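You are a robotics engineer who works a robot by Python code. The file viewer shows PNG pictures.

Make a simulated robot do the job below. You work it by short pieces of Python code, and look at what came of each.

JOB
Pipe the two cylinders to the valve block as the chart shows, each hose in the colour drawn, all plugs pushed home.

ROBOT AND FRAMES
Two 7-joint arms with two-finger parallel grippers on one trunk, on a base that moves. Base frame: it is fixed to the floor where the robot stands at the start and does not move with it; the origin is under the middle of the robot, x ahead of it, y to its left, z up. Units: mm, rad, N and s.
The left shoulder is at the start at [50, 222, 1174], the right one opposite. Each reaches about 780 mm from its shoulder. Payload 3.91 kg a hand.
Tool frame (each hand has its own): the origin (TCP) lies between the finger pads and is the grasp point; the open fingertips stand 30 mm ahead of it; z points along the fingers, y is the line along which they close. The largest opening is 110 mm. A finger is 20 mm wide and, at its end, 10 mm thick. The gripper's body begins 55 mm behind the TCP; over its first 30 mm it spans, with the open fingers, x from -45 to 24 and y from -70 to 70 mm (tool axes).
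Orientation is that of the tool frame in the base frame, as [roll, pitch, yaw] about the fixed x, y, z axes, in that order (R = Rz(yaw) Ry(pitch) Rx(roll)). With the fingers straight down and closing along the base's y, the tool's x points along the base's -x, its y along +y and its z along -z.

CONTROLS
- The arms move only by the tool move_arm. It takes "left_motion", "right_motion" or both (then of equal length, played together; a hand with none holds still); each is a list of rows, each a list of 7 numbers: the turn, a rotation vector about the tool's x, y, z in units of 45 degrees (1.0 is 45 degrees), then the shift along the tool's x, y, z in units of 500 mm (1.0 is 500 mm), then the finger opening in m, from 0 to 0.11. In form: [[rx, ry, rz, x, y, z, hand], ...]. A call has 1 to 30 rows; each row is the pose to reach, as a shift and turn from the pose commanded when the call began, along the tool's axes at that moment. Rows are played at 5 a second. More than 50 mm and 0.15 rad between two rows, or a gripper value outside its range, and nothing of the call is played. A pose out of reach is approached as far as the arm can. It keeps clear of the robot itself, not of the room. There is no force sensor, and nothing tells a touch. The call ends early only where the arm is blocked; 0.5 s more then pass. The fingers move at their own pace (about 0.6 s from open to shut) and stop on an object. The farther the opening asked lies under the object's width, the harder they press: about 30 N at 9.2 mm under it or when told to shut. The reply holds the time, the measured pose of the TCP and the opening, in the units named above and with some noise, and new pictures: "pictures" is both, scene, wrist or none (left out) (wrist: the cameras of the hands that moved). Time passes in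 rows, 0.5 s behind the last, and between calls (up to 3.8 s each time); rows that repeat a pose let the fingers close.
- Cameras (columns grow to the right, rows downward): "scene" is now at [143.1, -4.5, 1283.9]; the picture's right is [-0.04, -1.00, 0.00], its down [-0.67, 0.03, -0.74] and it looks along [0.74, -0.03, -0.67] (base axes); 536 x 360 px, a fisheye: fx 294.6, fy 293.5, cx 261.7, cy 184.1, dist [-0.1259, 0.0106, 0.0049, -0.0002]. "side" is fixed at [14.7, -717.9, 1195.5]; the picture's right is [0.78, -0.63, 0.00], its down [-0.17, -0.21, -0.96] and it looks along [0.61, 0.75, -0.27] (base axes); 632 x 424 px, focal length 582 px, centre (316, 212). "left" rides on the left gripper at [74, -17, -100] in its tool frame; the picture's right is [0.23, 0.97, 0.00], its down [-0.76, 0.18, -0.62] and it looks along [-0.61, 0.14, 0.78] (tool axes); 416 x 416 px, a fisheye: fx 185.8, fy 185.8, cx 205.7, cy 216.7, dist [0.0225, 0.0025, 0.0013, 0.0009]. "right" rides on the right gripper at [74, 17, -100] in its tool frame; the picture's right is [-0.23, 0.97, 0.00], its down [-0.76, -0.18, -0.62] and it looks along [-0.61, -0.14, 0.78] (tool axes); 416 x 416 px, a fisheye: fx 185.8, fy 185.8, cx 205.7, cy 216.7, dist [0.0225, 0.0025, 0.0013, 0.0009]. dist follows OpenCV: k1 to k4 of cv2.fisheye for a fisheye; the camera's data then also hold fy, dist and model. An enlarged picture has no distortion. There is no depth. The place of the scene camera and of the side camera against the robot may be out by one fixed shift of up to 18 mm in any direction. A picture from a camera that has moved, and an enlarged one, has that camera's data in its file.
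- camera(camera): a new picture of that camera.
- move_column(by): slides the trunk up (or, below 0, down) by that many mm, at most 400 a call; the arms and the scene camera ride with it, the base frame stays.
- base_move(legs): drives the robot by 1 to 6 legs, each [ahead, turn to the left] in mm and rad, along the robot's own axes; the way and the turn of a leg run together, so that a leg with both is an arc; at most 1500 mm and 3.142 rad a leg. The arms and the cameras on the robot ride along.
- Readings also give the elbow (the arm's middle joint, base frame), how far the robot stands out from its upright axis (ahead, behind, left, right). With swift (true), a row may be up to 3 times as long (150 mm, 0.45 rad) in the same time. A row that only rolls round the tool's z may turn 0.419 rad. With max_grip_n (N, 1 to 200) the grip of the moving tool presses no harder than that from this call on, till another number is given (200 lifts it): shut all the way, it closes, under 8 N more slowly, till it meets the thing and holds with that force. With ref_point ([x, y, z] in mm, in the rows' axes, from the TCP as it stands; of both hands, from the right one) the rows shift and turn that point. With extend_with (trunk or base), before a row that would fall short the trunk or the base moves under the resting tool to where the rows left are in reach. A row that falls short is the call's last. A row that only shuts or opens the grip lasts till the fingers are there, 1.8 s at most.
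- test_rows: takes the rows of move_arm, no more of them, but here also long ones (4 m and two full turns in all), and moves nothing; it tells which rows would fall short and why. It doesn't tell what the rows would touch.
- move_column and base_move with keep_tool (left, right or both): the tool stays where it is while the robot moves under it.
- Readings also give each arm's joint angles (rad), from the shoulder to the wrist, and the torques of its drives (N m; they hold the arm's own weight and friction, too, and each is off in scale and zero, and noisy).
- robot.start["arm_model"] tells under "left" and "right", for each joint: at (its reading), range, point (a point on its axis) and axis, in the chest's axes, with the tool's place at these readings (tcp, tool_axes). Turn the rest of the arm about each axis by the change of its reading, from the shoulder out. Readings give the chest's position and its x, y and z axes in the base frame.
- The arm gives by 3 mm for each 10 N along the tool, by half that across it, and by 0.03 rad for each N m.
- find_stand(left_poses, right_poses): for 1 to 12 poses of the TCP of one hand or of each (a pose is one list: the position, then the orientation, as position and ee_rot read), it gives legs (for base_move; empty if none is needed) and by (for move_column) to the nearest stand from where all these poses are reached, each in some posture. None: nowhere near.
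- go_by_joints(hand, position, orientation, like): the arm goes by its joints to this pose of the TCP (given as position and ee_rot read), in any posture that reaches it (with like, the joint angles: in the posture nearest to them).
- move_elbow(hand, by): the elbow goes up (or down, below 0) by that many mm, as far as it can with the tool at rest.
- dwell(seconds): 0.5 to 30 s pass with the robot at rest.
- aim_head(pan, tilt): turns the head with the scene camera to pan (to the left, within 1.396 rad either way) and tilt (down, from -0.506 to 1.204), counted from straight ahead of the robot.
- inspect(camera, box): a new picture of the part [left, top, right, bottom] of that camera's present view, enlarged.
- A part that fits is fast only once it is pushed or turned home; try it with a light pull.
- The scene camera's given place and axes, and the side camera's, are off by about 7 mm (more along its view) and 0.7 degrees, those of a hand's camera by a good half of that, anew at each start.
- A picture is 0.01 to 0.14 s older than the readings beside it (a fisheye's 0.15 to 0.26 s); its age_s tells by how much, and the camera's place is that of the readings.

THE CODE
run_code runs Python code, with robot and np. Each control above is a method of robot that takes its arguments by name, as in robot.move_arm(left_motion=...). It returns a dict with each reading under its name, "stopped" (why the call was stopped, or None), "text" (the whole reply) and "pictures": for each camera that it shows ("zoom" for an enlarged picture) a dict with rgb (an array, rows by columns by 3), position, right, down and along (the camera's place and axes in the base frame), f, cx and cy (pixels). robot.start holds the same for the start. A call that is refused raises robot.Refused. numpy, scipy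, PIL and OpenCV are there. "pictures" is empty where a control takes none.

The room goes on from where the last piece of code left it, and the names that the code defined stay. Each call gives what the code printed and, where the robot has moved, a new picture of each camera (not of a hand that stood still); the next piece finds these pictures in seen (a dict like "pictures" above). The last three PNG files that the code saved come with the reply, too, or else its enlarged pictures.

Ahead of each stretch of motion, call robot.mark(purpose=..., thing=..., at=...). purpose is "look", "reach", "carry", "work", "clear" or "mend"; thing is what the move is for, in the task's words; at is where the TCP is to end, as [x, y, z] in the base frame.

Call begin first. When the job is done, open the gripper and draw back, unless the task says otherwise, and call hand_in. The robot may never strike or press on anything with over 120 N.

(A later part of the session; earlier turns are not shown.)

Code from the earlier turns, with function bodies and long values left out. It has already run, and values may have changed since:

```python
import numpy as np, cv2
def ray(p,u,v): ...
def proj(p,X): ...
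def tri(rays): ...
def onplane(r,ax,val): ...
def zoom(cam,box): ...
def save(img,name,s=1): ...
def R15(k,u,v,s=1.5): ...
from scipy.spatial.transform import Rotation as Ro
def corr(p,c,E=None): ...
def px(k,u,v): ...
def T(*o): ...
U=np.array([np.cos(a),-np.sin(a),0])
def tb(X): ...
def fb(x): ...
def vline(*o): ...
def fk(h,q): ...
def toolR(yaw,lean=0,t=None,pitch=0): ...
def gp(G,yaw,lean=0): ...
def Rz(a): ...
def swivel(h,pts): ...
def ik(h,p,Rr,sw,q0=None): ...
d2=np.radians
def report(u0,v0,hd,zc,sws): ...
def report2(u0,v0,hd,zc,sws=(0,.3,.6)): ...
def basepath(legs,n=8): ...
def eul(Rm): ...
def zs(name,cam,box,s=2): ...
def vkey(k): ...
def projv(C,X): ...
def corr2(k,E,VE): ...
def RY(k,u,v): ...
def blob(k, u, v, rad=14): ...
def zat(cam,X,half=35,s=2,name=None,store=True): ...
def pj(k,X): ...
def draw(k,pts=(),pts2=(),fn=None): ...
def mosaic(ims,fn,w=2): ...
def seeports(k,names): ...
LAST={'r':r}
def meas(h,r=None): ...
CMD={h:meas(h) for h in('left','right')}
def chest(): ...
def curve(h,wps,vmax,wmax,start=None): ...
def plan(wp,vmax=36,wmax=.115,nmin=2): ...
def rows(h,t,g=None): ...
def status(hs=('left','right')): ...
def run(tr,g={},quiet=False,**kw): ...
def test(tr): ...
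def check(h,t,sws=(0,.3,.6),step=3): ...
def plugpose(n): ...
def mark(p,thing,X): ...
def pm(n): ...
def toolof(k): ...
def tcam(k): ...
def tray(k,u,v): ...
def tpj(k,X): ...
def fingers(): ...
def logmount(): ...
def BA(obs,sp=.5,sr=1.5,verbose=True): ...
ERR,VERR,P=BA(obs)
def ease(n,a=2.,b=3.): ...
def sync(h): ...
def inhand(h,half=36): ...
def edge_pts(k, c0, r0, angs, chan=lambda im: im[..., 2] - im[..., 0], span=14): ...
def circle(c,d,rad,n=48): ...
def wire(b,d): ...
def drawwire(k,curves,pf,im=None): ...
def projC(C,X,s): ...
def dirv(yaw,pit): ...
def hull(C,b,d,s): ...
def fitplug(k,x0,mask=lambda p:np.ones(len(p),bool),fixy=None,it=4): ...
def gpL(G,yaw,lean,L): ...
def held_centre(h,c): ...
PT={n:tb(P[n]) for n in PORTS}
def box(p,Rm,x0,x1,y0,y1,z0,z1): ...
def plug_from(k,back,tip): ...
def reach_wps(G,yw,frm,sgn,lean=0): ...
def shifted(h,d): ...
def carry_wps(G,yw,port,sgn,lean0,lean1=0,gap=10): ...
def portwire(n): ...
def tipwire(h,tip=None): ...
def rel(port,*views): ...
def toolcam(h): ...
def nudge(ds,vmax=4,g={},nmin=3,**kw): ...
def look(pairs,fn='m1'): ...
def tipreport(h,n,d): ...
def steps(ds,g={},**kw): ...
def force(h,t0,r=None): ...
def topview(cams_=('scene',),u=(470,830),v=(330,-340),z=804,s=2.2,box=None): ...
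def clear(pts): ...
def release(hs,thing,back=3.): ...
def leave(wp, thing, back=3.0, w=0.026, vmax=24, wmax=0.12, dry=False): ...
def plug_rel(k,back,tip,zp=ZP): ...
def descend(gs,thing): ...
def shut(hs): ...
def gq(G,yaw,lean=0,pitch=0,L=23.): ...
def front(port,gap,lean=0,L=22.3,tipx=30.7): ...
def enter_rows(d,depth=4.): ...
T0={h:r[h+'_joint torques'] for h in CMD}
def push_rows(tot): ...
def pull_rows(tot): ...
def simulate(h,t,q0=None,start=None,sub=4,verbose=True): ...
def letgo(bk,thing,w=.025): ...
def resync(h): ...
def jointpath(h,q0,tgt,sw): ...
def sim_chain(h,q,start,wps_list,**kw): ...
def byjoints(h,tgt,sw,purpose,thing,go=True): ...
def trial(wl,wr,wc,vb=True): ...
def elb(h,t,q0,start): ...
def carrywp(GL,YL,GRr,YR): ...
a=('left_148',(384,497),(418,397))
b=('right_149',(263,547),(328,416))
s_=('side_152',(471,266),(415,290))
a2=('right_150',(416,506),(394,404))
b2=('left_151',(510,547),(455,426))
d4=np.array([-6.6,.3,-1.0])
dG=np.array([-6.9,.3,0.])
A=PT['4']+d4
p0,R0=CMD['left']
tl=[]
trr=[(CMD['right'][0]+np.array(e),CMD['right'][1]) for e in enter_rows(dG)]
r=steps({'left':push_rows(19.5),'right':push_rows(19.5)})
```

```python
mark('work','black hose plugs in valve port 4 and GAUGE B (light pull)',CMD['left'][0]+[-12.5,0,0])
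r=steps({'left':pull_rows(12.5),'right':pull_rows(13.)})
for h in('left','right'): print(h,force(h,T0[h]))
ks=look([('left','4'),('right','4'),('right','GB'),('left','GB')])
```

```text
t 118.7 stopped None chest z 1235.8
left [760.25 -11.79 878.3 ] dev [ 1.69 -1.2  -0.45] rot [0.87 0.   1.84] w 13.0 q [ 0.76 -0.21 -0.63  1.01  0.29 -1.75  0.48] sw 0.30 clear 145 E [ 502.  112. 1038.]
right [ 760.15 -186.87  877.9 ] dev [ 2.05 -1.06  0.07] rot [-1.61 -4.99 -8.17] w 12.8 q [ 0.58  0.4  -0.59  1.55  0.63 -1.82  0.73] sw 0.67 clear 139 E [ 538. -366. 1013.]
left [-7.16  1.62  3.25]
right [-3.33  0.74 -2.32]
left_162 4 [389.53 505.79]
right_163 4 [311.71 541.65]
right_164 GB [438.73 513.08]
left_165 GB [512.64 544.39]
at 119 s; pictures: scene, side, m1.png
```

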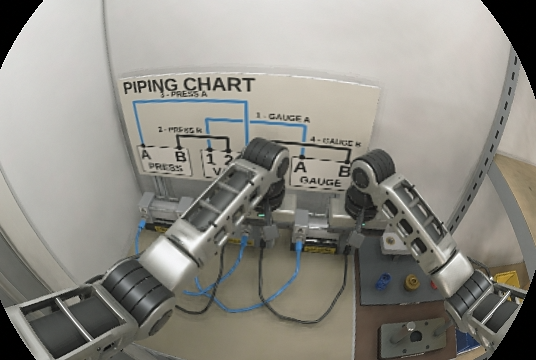

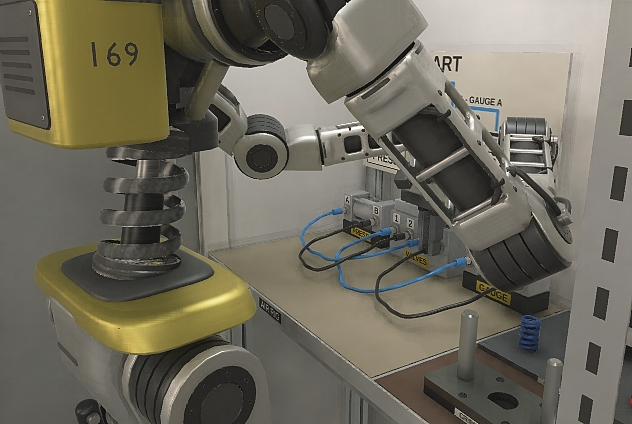

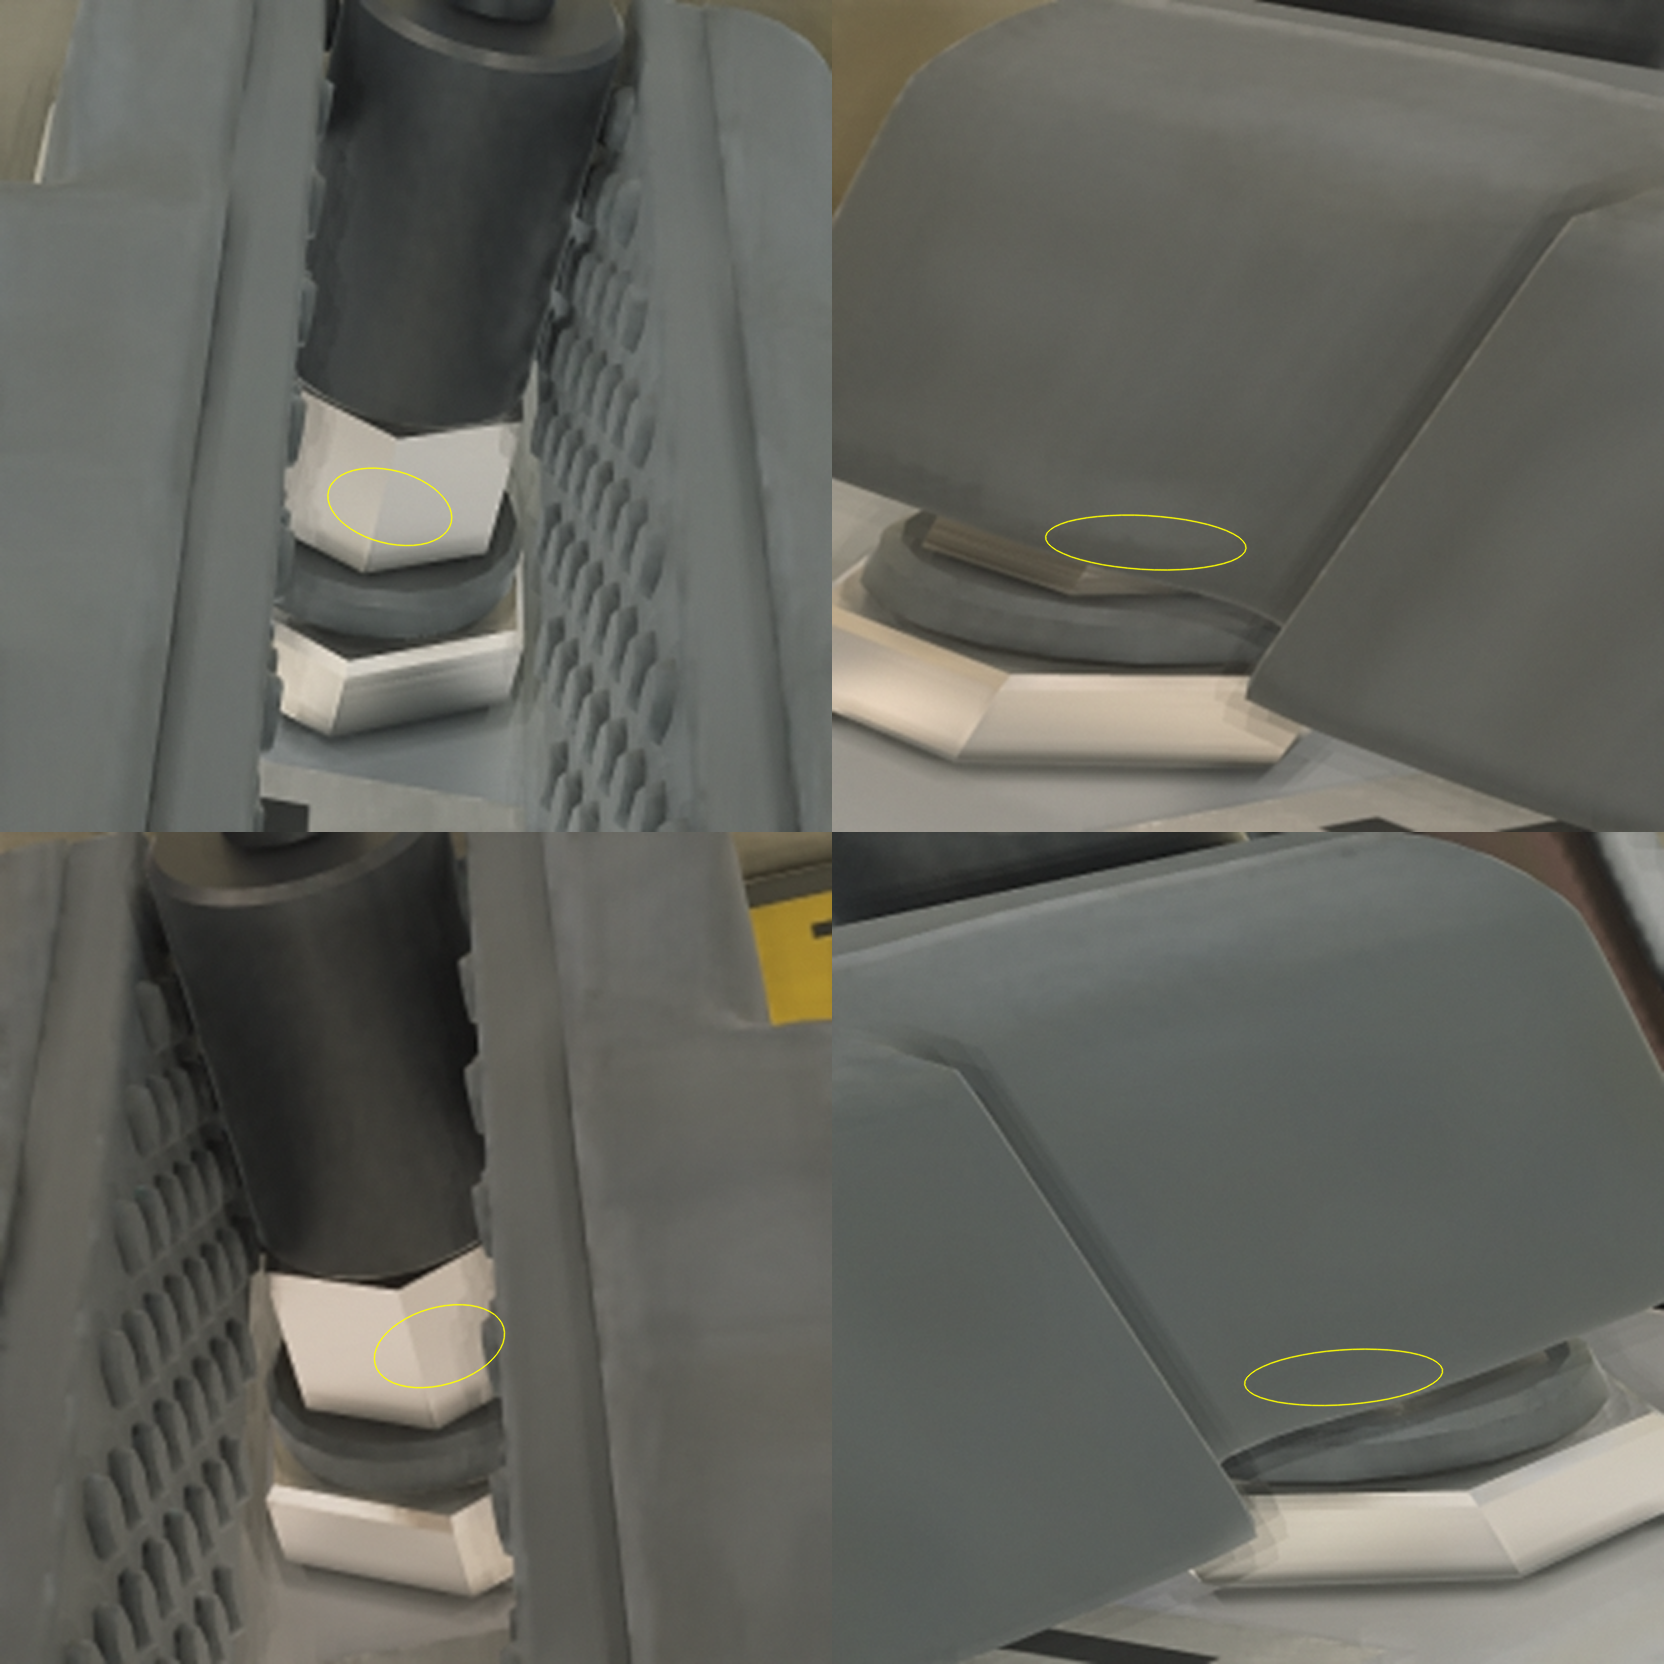

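```python
def backwp():
    return {'left':[shifted('left',[-5,0,18]),gq([722,-4,912],0,-2,-13),gq([668,14,962],0,-5,-32)],
            'right':[shifted('right',[-5,0,18]),gq([722,-186,912],-3,1,-13),gq([668,-190,962],-10,3,-32)]}
sv=dict(CMD)
for h in('left','right'): CMD[h]=shifted(h,[2.6,0,0])
tb_=plan(backwp(),vmax=26,wmax=.1)
for h in tb_: print(elb(h,tb_[h],LAST['r'][h+'_joint angles'],CMD[h])[0])
CMD.update(sv)
```

```text
[[ 262.31  149.4  -196.43    0.77   -0.21    0.31    0.19  145.83]
 [ 259.83  153.36 -200.48    0.75   -0.19    0.3     0.17  144.55]
 [ 241.85  170.73 -222.49    0.66   -0.13    0.3     0.13  138.43]
 [ 221.12  189.71 -242.12    0.56   -0.07    0.3     0.13  129.15]
 [ 204.65  205.4  -254.48    0.49   -0.01    0.31    0.13  118.64]
 [ 188.25  221.88 -264.28    0.43    0.04    0.32    0.15  104.  ]
 [ 175.45  235.27 -270.28    0.38    0.09    0.33    0.17   93.16]
 [ 169.32  241.8  -272.65    0.36    0.11    0.34    0.18   88.64]
 [ 168.12  243.08 -273.08    0.36    0.12    0.34    0.18   87.82]]
[[ 217.19  329.31 -222.59    0.58    0.41    0.67    0.16  138.33]
 [ 216.    332.84 -221.76    0.58    0.42    0.67    0.11  135.09]
 [ 198.68  344.26 -227.97    0.52    0.46    0.67    0.1   116.79]
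 [ 180.2   354.69 -233.39    0.45    0.5     0.68    0.11   97.08]
 [ 167.17  361.46 -236.33    0.4     0.52    0.69    0.1    84.14]
 [ 155.88  366.58 -238.58    0.35    0.54    0.69    0.08   74.11]
 [ 148.58  369.22 -240.09    0.33    0.56    0.69    0.05   68.67]
 [ 145.6   370.02 -240.8     0.32    0.56    0.69    0.04   66.84]
 [ 145.06  370.14 -240.94    0.32    0.56    0.69    0.04   66.54]]
at 119 s; pictures: none, as the robot has not moved
```

```python
def backwp():
    return {'left':[shifted('left',[-5,0,18]),gq([724,0,910],3,-3,-13),gq([676,30,952],10,-8,-29)],
            'right':[shifted('right',[-5,0,18]),gq([726,-180,908],-10,4,-13),gq([680,-168,948],-32,14,-29)]}
tb_=plan(backwp(),vmax=26,wmax=.1)
for h in tb_: print(elb(h,tb_[h],LAST['r'][h+'_joint angles'],CMD[h])[0])
def campos(h,w): return w[0]+w[1]@np.array([74,-17 if h=='left' else 17,-100.])
print([round(float(np.linalg.norm(campos('left',a)-campos('right',b)))) for a,b in zip(tb_['left'],tb_['right'])],campos('left',tb_['left'][-1]),campos('right',tb_['right'][-1]))
CMD.update(sv)
```

```text
[[ 260.56  150.34 -198.64    0.76   -0.2     0.3     0.2   145.71]
 [ 260.06  152.2  -199.84    0.75   -0.2     0.3     0.19  145.  ]
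 [ 252.22  160.52 -210.39    0.71   -0.17    0.29    0.14  142.12]
 [ 237.47  174.3  -226.98    0.64   -0.12    0.29    0.14  136.9 ]
 [ 222.05  187.79 -241.19    0.57   -0.08    0.29    0.14  130.39]
 [ 209.29  198.89 -251.09    0.51   -0.04    0.29    0.14  123.64]
 [ 196.13  210.48 -259.75    0.46    0.      0.29    0.15  114.74]
 [ 182.33  222.67 -267.3     0.41    0.04    0.29    0.15  104.06]
 [ 171.28  232.39 -272.3     0.37    0.08    0.3     0.17   97.03]
 [ 165.96  237.05 -274.4     0.35    0.09    0.3     0.17   94.23]
 [ 164.92  237.95 -274.78    0.34    0.09    0.3     0.17   93.73]]
[[ 215.42  330.06 -223.56    0.58    0.41    0.67    0.16  136.85]
 [ 215.19  332.65 -222.46    0.58    0.42    0.67    0.11  134.8 ]
 [ 203.96  338.47 -227.49    0.53    0.44    0.66    0.11  124.62]
 [ 187.47  344.02 -235.02    0.47    0.46    0.65    0.13  109.98]
 [ 174.88  346.43 -240.72    0.42    0.46    0.64    0.13  100.97]
 [ 165.03  346.53 -245.53    0.38    0.47    0.63    0.12   96.14]
 [ 156.51  344.74 -250.23    0.34    0.46    0.61    0.11   94.34]
 [ 149.33  341.05 -254.92    0.31    0.45    0.59    0.09   95.53]
 [ 144.77  336.96 -258.5     0.29    0.44    0.57    0.07   98.32]
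 [ 142.89  334.69 -260.18    0.29    0.43    0.56    0.06  100.13]
 [ 142.54  334.23 -260.5     0.28    0.43    0.56    0.06  100.52]]
[140, 140, 139, 138, 135, 132, 129, 126, 124, 123, 123] [ 552.93    8.59 1024.72] [ 567.33 -113.23 1020.1 ]
at 119 s; pictures: none, as the robot has not moved
```

```python
def backwp():
    return {'left':[shifted('left',[-5,0,18]),gq([724,0,910],2,-3,-13),gq([678,32,952],5,-8,-30)],
            'right':[shifted('right',[-5,0,18]),gq([726,-181,908],-9,4,-14),gq([682,-174,948],-29,15,-32)]}
r=letgo({'left':2.5,'right':2.6},'black hose plugs in valve port 4 and GAUGE B')
W=backwp();tb_=plan(W,vmax=26,wmax=.1);n=len(tb_['left'])
for h in tb_: simulate(h,tb_[h])
mark('clear','hands away from the piped hoses',W['left'][-1][0])
g=[.025]*4+list(np.linspace(.027,.05,n-4))
r=run(tb_,{'left':g,'right':g})
ims=[]
for cam,nm in [('left','PA'),('left','PB'),('left','1'),('left','2'),('left','3'),('left','4'),('right','GA'),('right','GB')]:
    k=zat(cam,P[nm]-10*U,17,1);im=draw(k,fn='');cv2.putText(im,nm,(8,28),0,.9,(255,255,0),2);ims.append(im)
mosaic(ims,'m1',4)
```

```text
t 119.5 stopped None chest z 1235.9
left [761.25 -10.95 878.8 ] dev [ 0.19 -0.37  0.05] rot [-1.13 -2.    1.83] w 24.9 q [ 0.77 -0.21 -0.63  1.    0.29 -1.74  0.47] sw 0.31 clear 147 E [ 504.  114. 1040.]
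right [ 759.9 -185.7  877.8] dev [-0.8   0.12 -0.03] rot [-3.6   1.99  3.84] w 24.9 q [ 0.58  0.4  -0.6   1.54  0.64 -1.83  0.72] sw 0.67 clear 139 E [ 541. -364. 1012.]
left sw/margin/clear: 0.31/0.19/146 0.30/0.15/142 0.29/0.14/130 0.30/0.16/110 0.31/0.20/89 0.32/0.22/85 E [388. 194. 961.]
right sw/margin/clear: 0.67/0.17/139 0.66/0.11/125 0.65/0.15/97 0.63/0.15/86 0.60/0.14/85 0.59/0.14/85 E [ 459. -398.  977.]
t 122.0 stopped None chest z 1236.6
left [667.54  35.99 972.5 ] dev [1.17 1.8  0.78] rot [-0.71 -1.47 -1.91] w 49.7 q [ 0.35  0.14 -0.67  2.12  0.16 -1.78  0.64] sw 0.34 clear 79 E [390. 199. 964.]
right [ 667.58 -173.75  967.4 ] dev [-1.24 -0.25  0.56] rot [-0.13 -1.63  2.4 ] w 50.0 q [ 0.3   0.53 -0.74  2.36  0.08 -1.87  1.45] sw 0.67 clear 74 E [ 473. -409.  989.]
at 122 s; pictures: scene, right, left, side, m1.png
```

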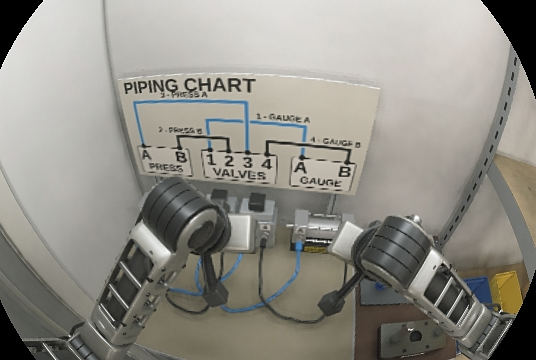

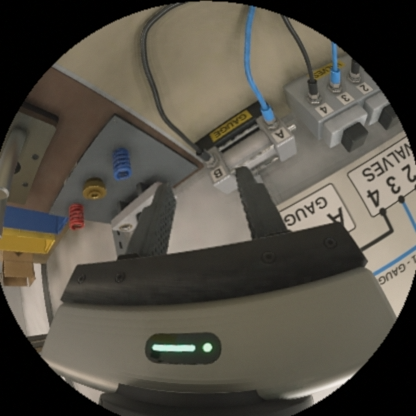

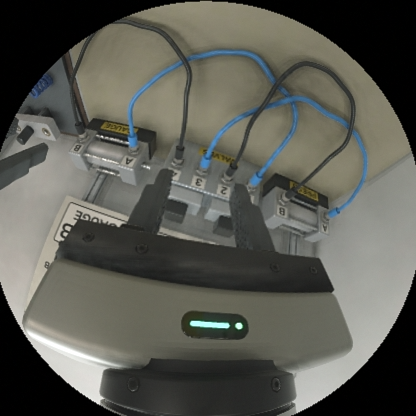

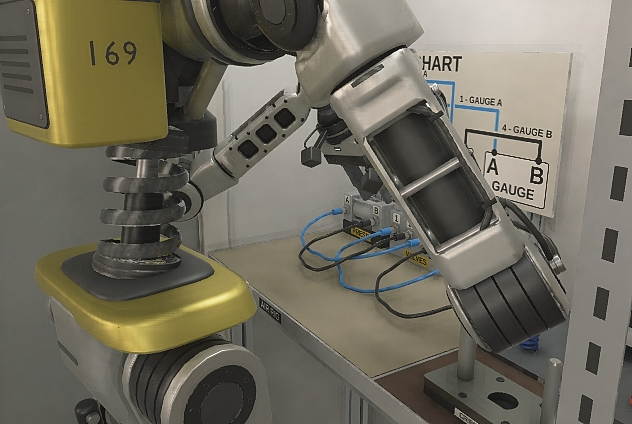

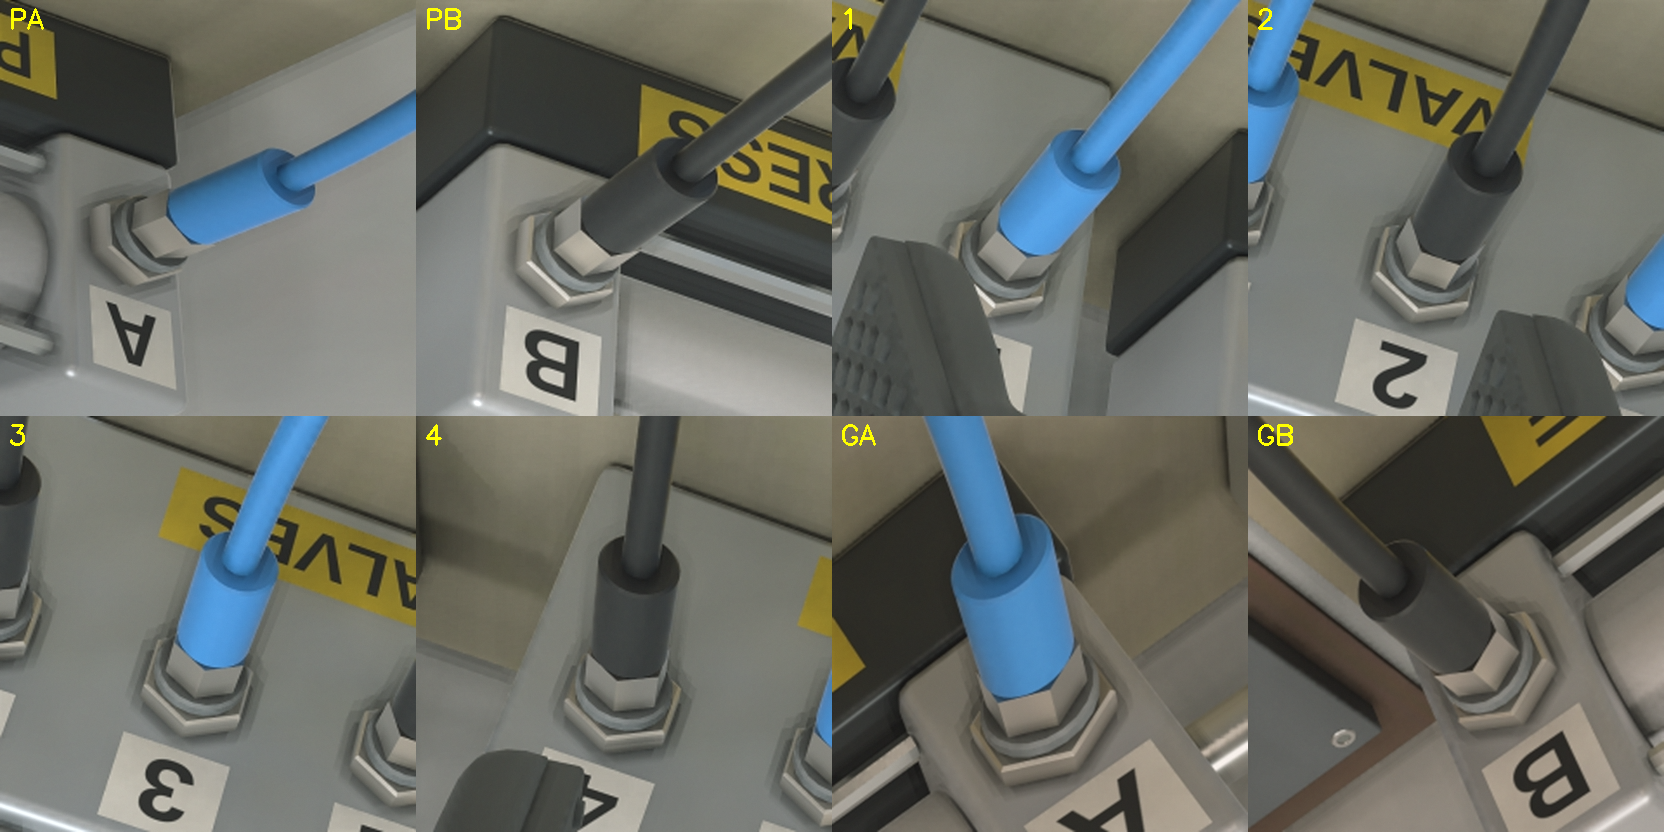

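```python
a=robot.inspect(camera='scene',box=[110,60,390,200])['pictures']['zoom']['rgb']
b=robot.inspect(camera='left',box=[60,10,380,270])['pictures']['zoom']['rgb']
c_=robot.inspect(camera='side',box=[400,180,632,424])['pictures']['zoom']['rgb']
mosaic([cv2.resize(a,None,fx=1.5,fy=1.5),cv2.resize(b[::-1,::-1],None,fx=1.9,fy=1.9),cv2.resize(c_,None,fx=1.2,fy=1.2)],'m1')
print(LAST['r']['right_joint torques'],LAST['r']['left_joint torques'])
```

```text
[6.33, 1.7, 3.38, 4.14, -0.34, 0.24, -0.01] [7.64, -2.43, 1.37, 5.21, -0.29, 0.99, -0.02]
at 122 s; pictures: m1.png
```

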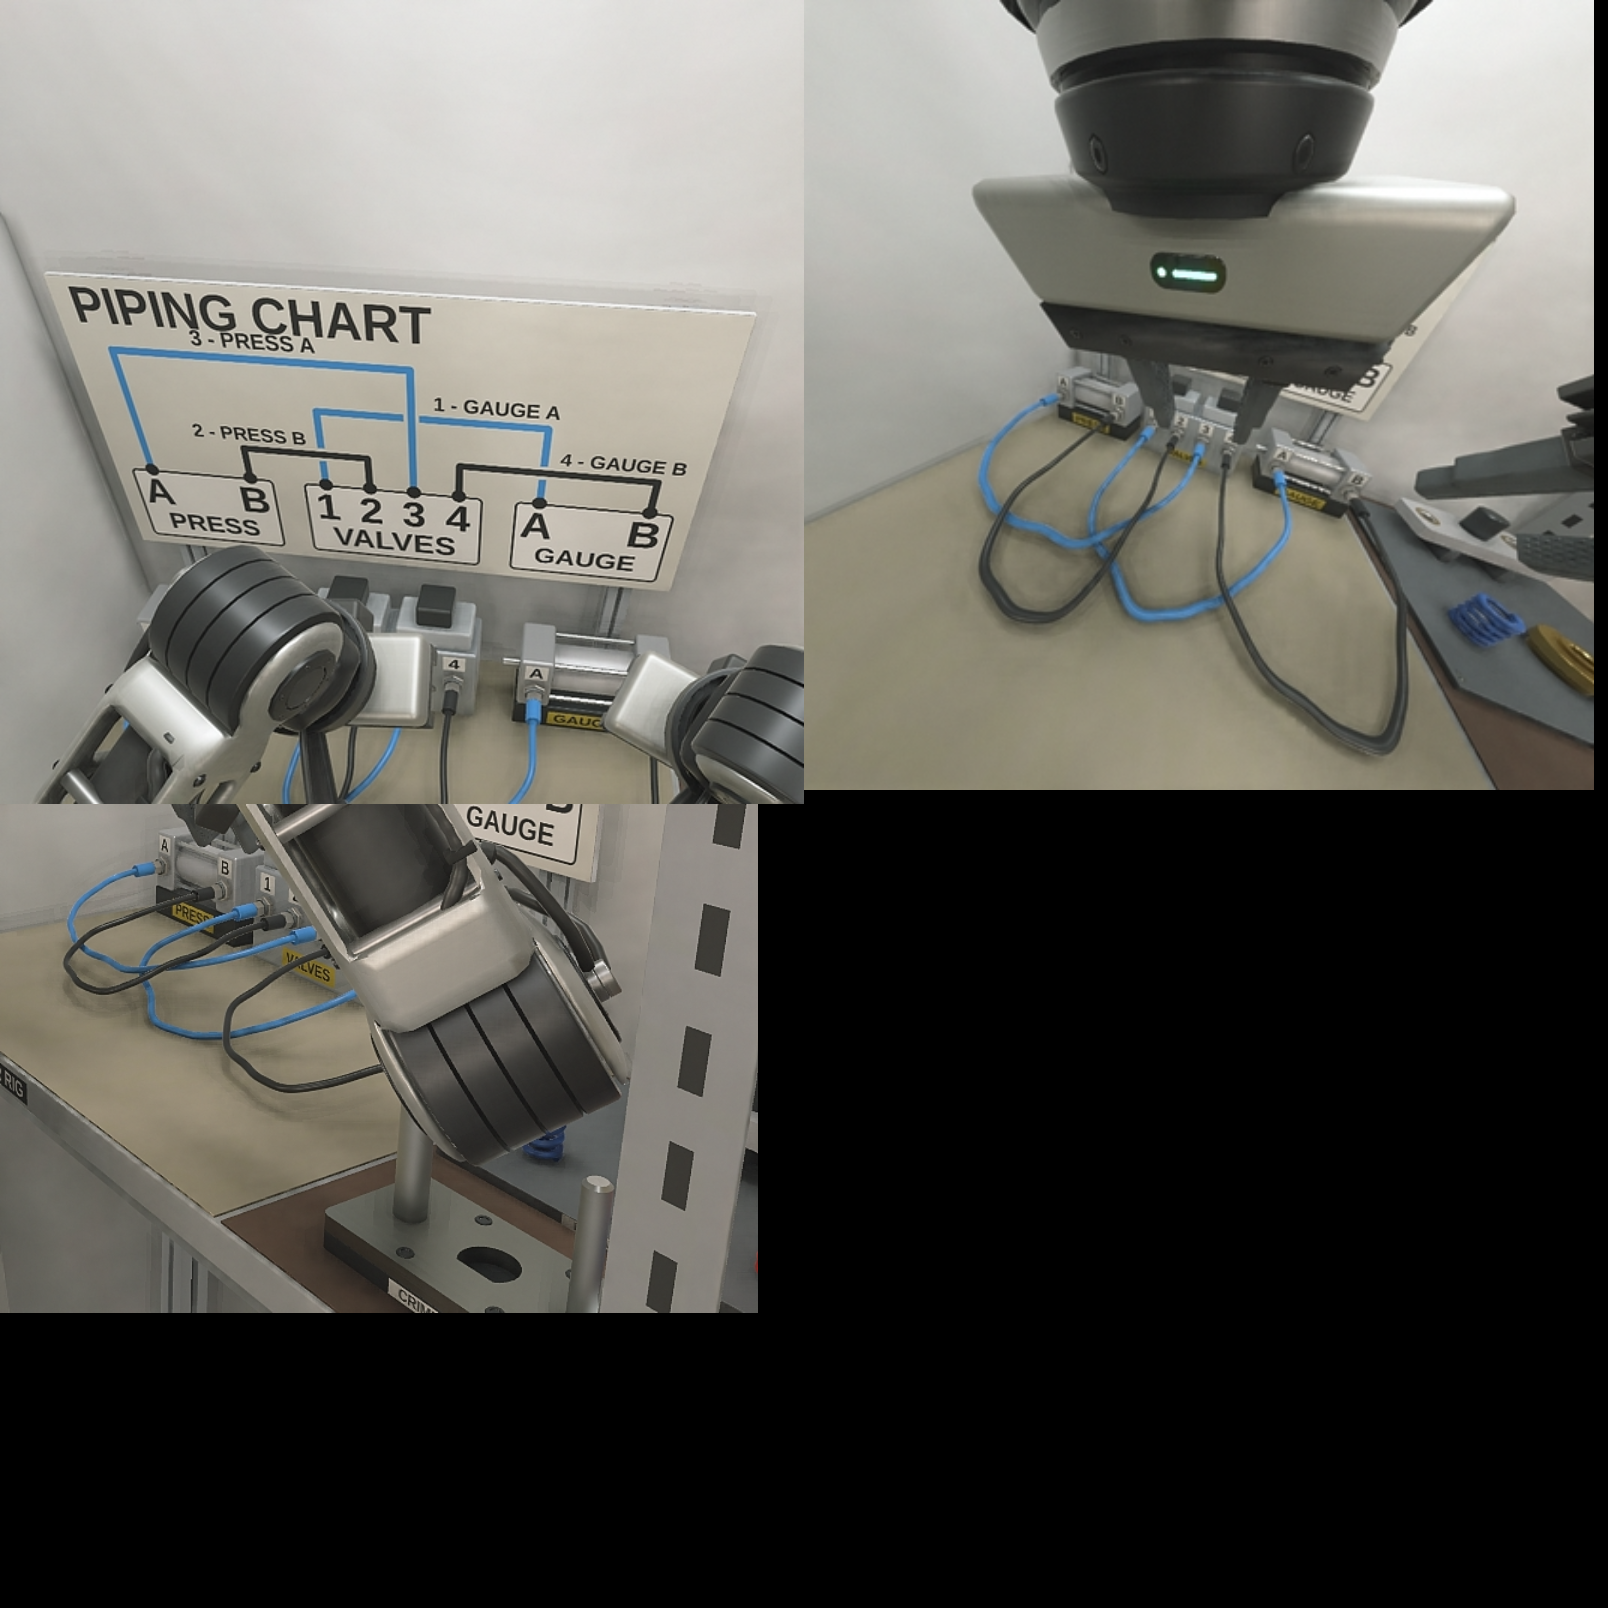

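```python
data=[]
def feats(h,q):
    p,Rm,pts,ax=fk(h,np.array(q));g=np.array([0,0,-9.81])
    ms=[((pts[1]+pts[3])/2,2),(pts[3],3),((pts[3]+pts[5])/2,4),(pts[5],5),(p-110*Rm[:,2],6)]
    return np.array([[ -ax[i]@np.cross((x-pts[i])/1000,g) if i<=j else 0 for x,j in ms] for i in range(7)])
rs=robot.start
for h,qe in(('right',[0.55,0.41,-0.59,1.59,0.64,-1.84,0.74]),('left',[0.73,-0.2,-0.64,1.06,0.28,-1.77,0.49])):
    S=[(rs[h+'_joint angles'],rs[h+'_joint torques']),(qe,T0[h])]
    A_=np.vstack([feats(h,q)[:6] for q,_ in S]);y=np.concatenate([np.array(t)[:6] for _,t in S])
    from scipy.optimize import nnls
    m,res=nnls(A_,y);print(h,'masses',m,'res',(A_@m-y))
    print('  now model',feats(h,LAST['r'][h+'_joint angles'])@m,'read',LAST['r'][h+'_joint torques'])
k=zat('scene',fb([470,-450,990]),50,1.5);draw(k,[pj(k,fb([465,-483,z])) for z in(950,990,1030)],[pj(k,fb([473,-409,989]))],'m1')
```

```text
right masses [0.   1.68 0.7  1.74 0.  ] res [ 0.3   0.59  0.2  -0.28  0.01  0.03 -0.78  0.78  0.21  0.54 -0.02 -0.17]
  now model [6.29 1.04 2.93 4.09 0.04 0.   0.  ] read [6.33, 1.7, 3.38, 4.14, -0.34, 0.24, -0.01]
left masses [0.   1.38 0.   2.29 0.  ] res [ 0.61  0.65  0.53 -0.61  0.1  -0.47 -0.39  1.51  0.55 -0.21  0.07 -1.14]
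  now model [ 7.58 -2.66  2.05  4.8   0.    0.    0.  ] read [7.64, -2.43, 1.37, 5.21, -0.29, 0.99, -0.02]
at 122 s; pictures: m1.png
```

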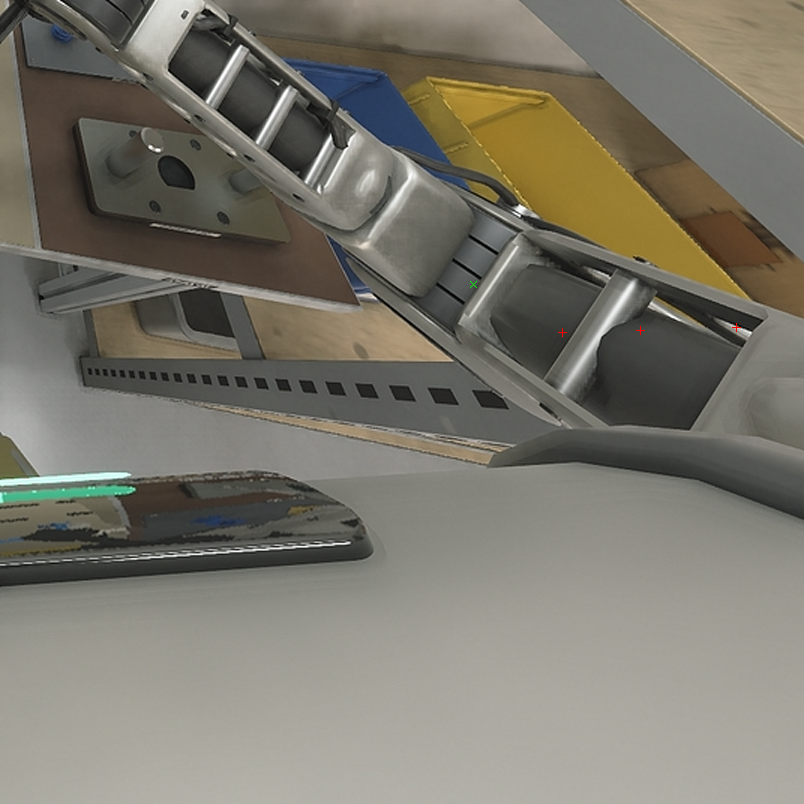

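Request:
hand_in()

```text
Handed in.
```

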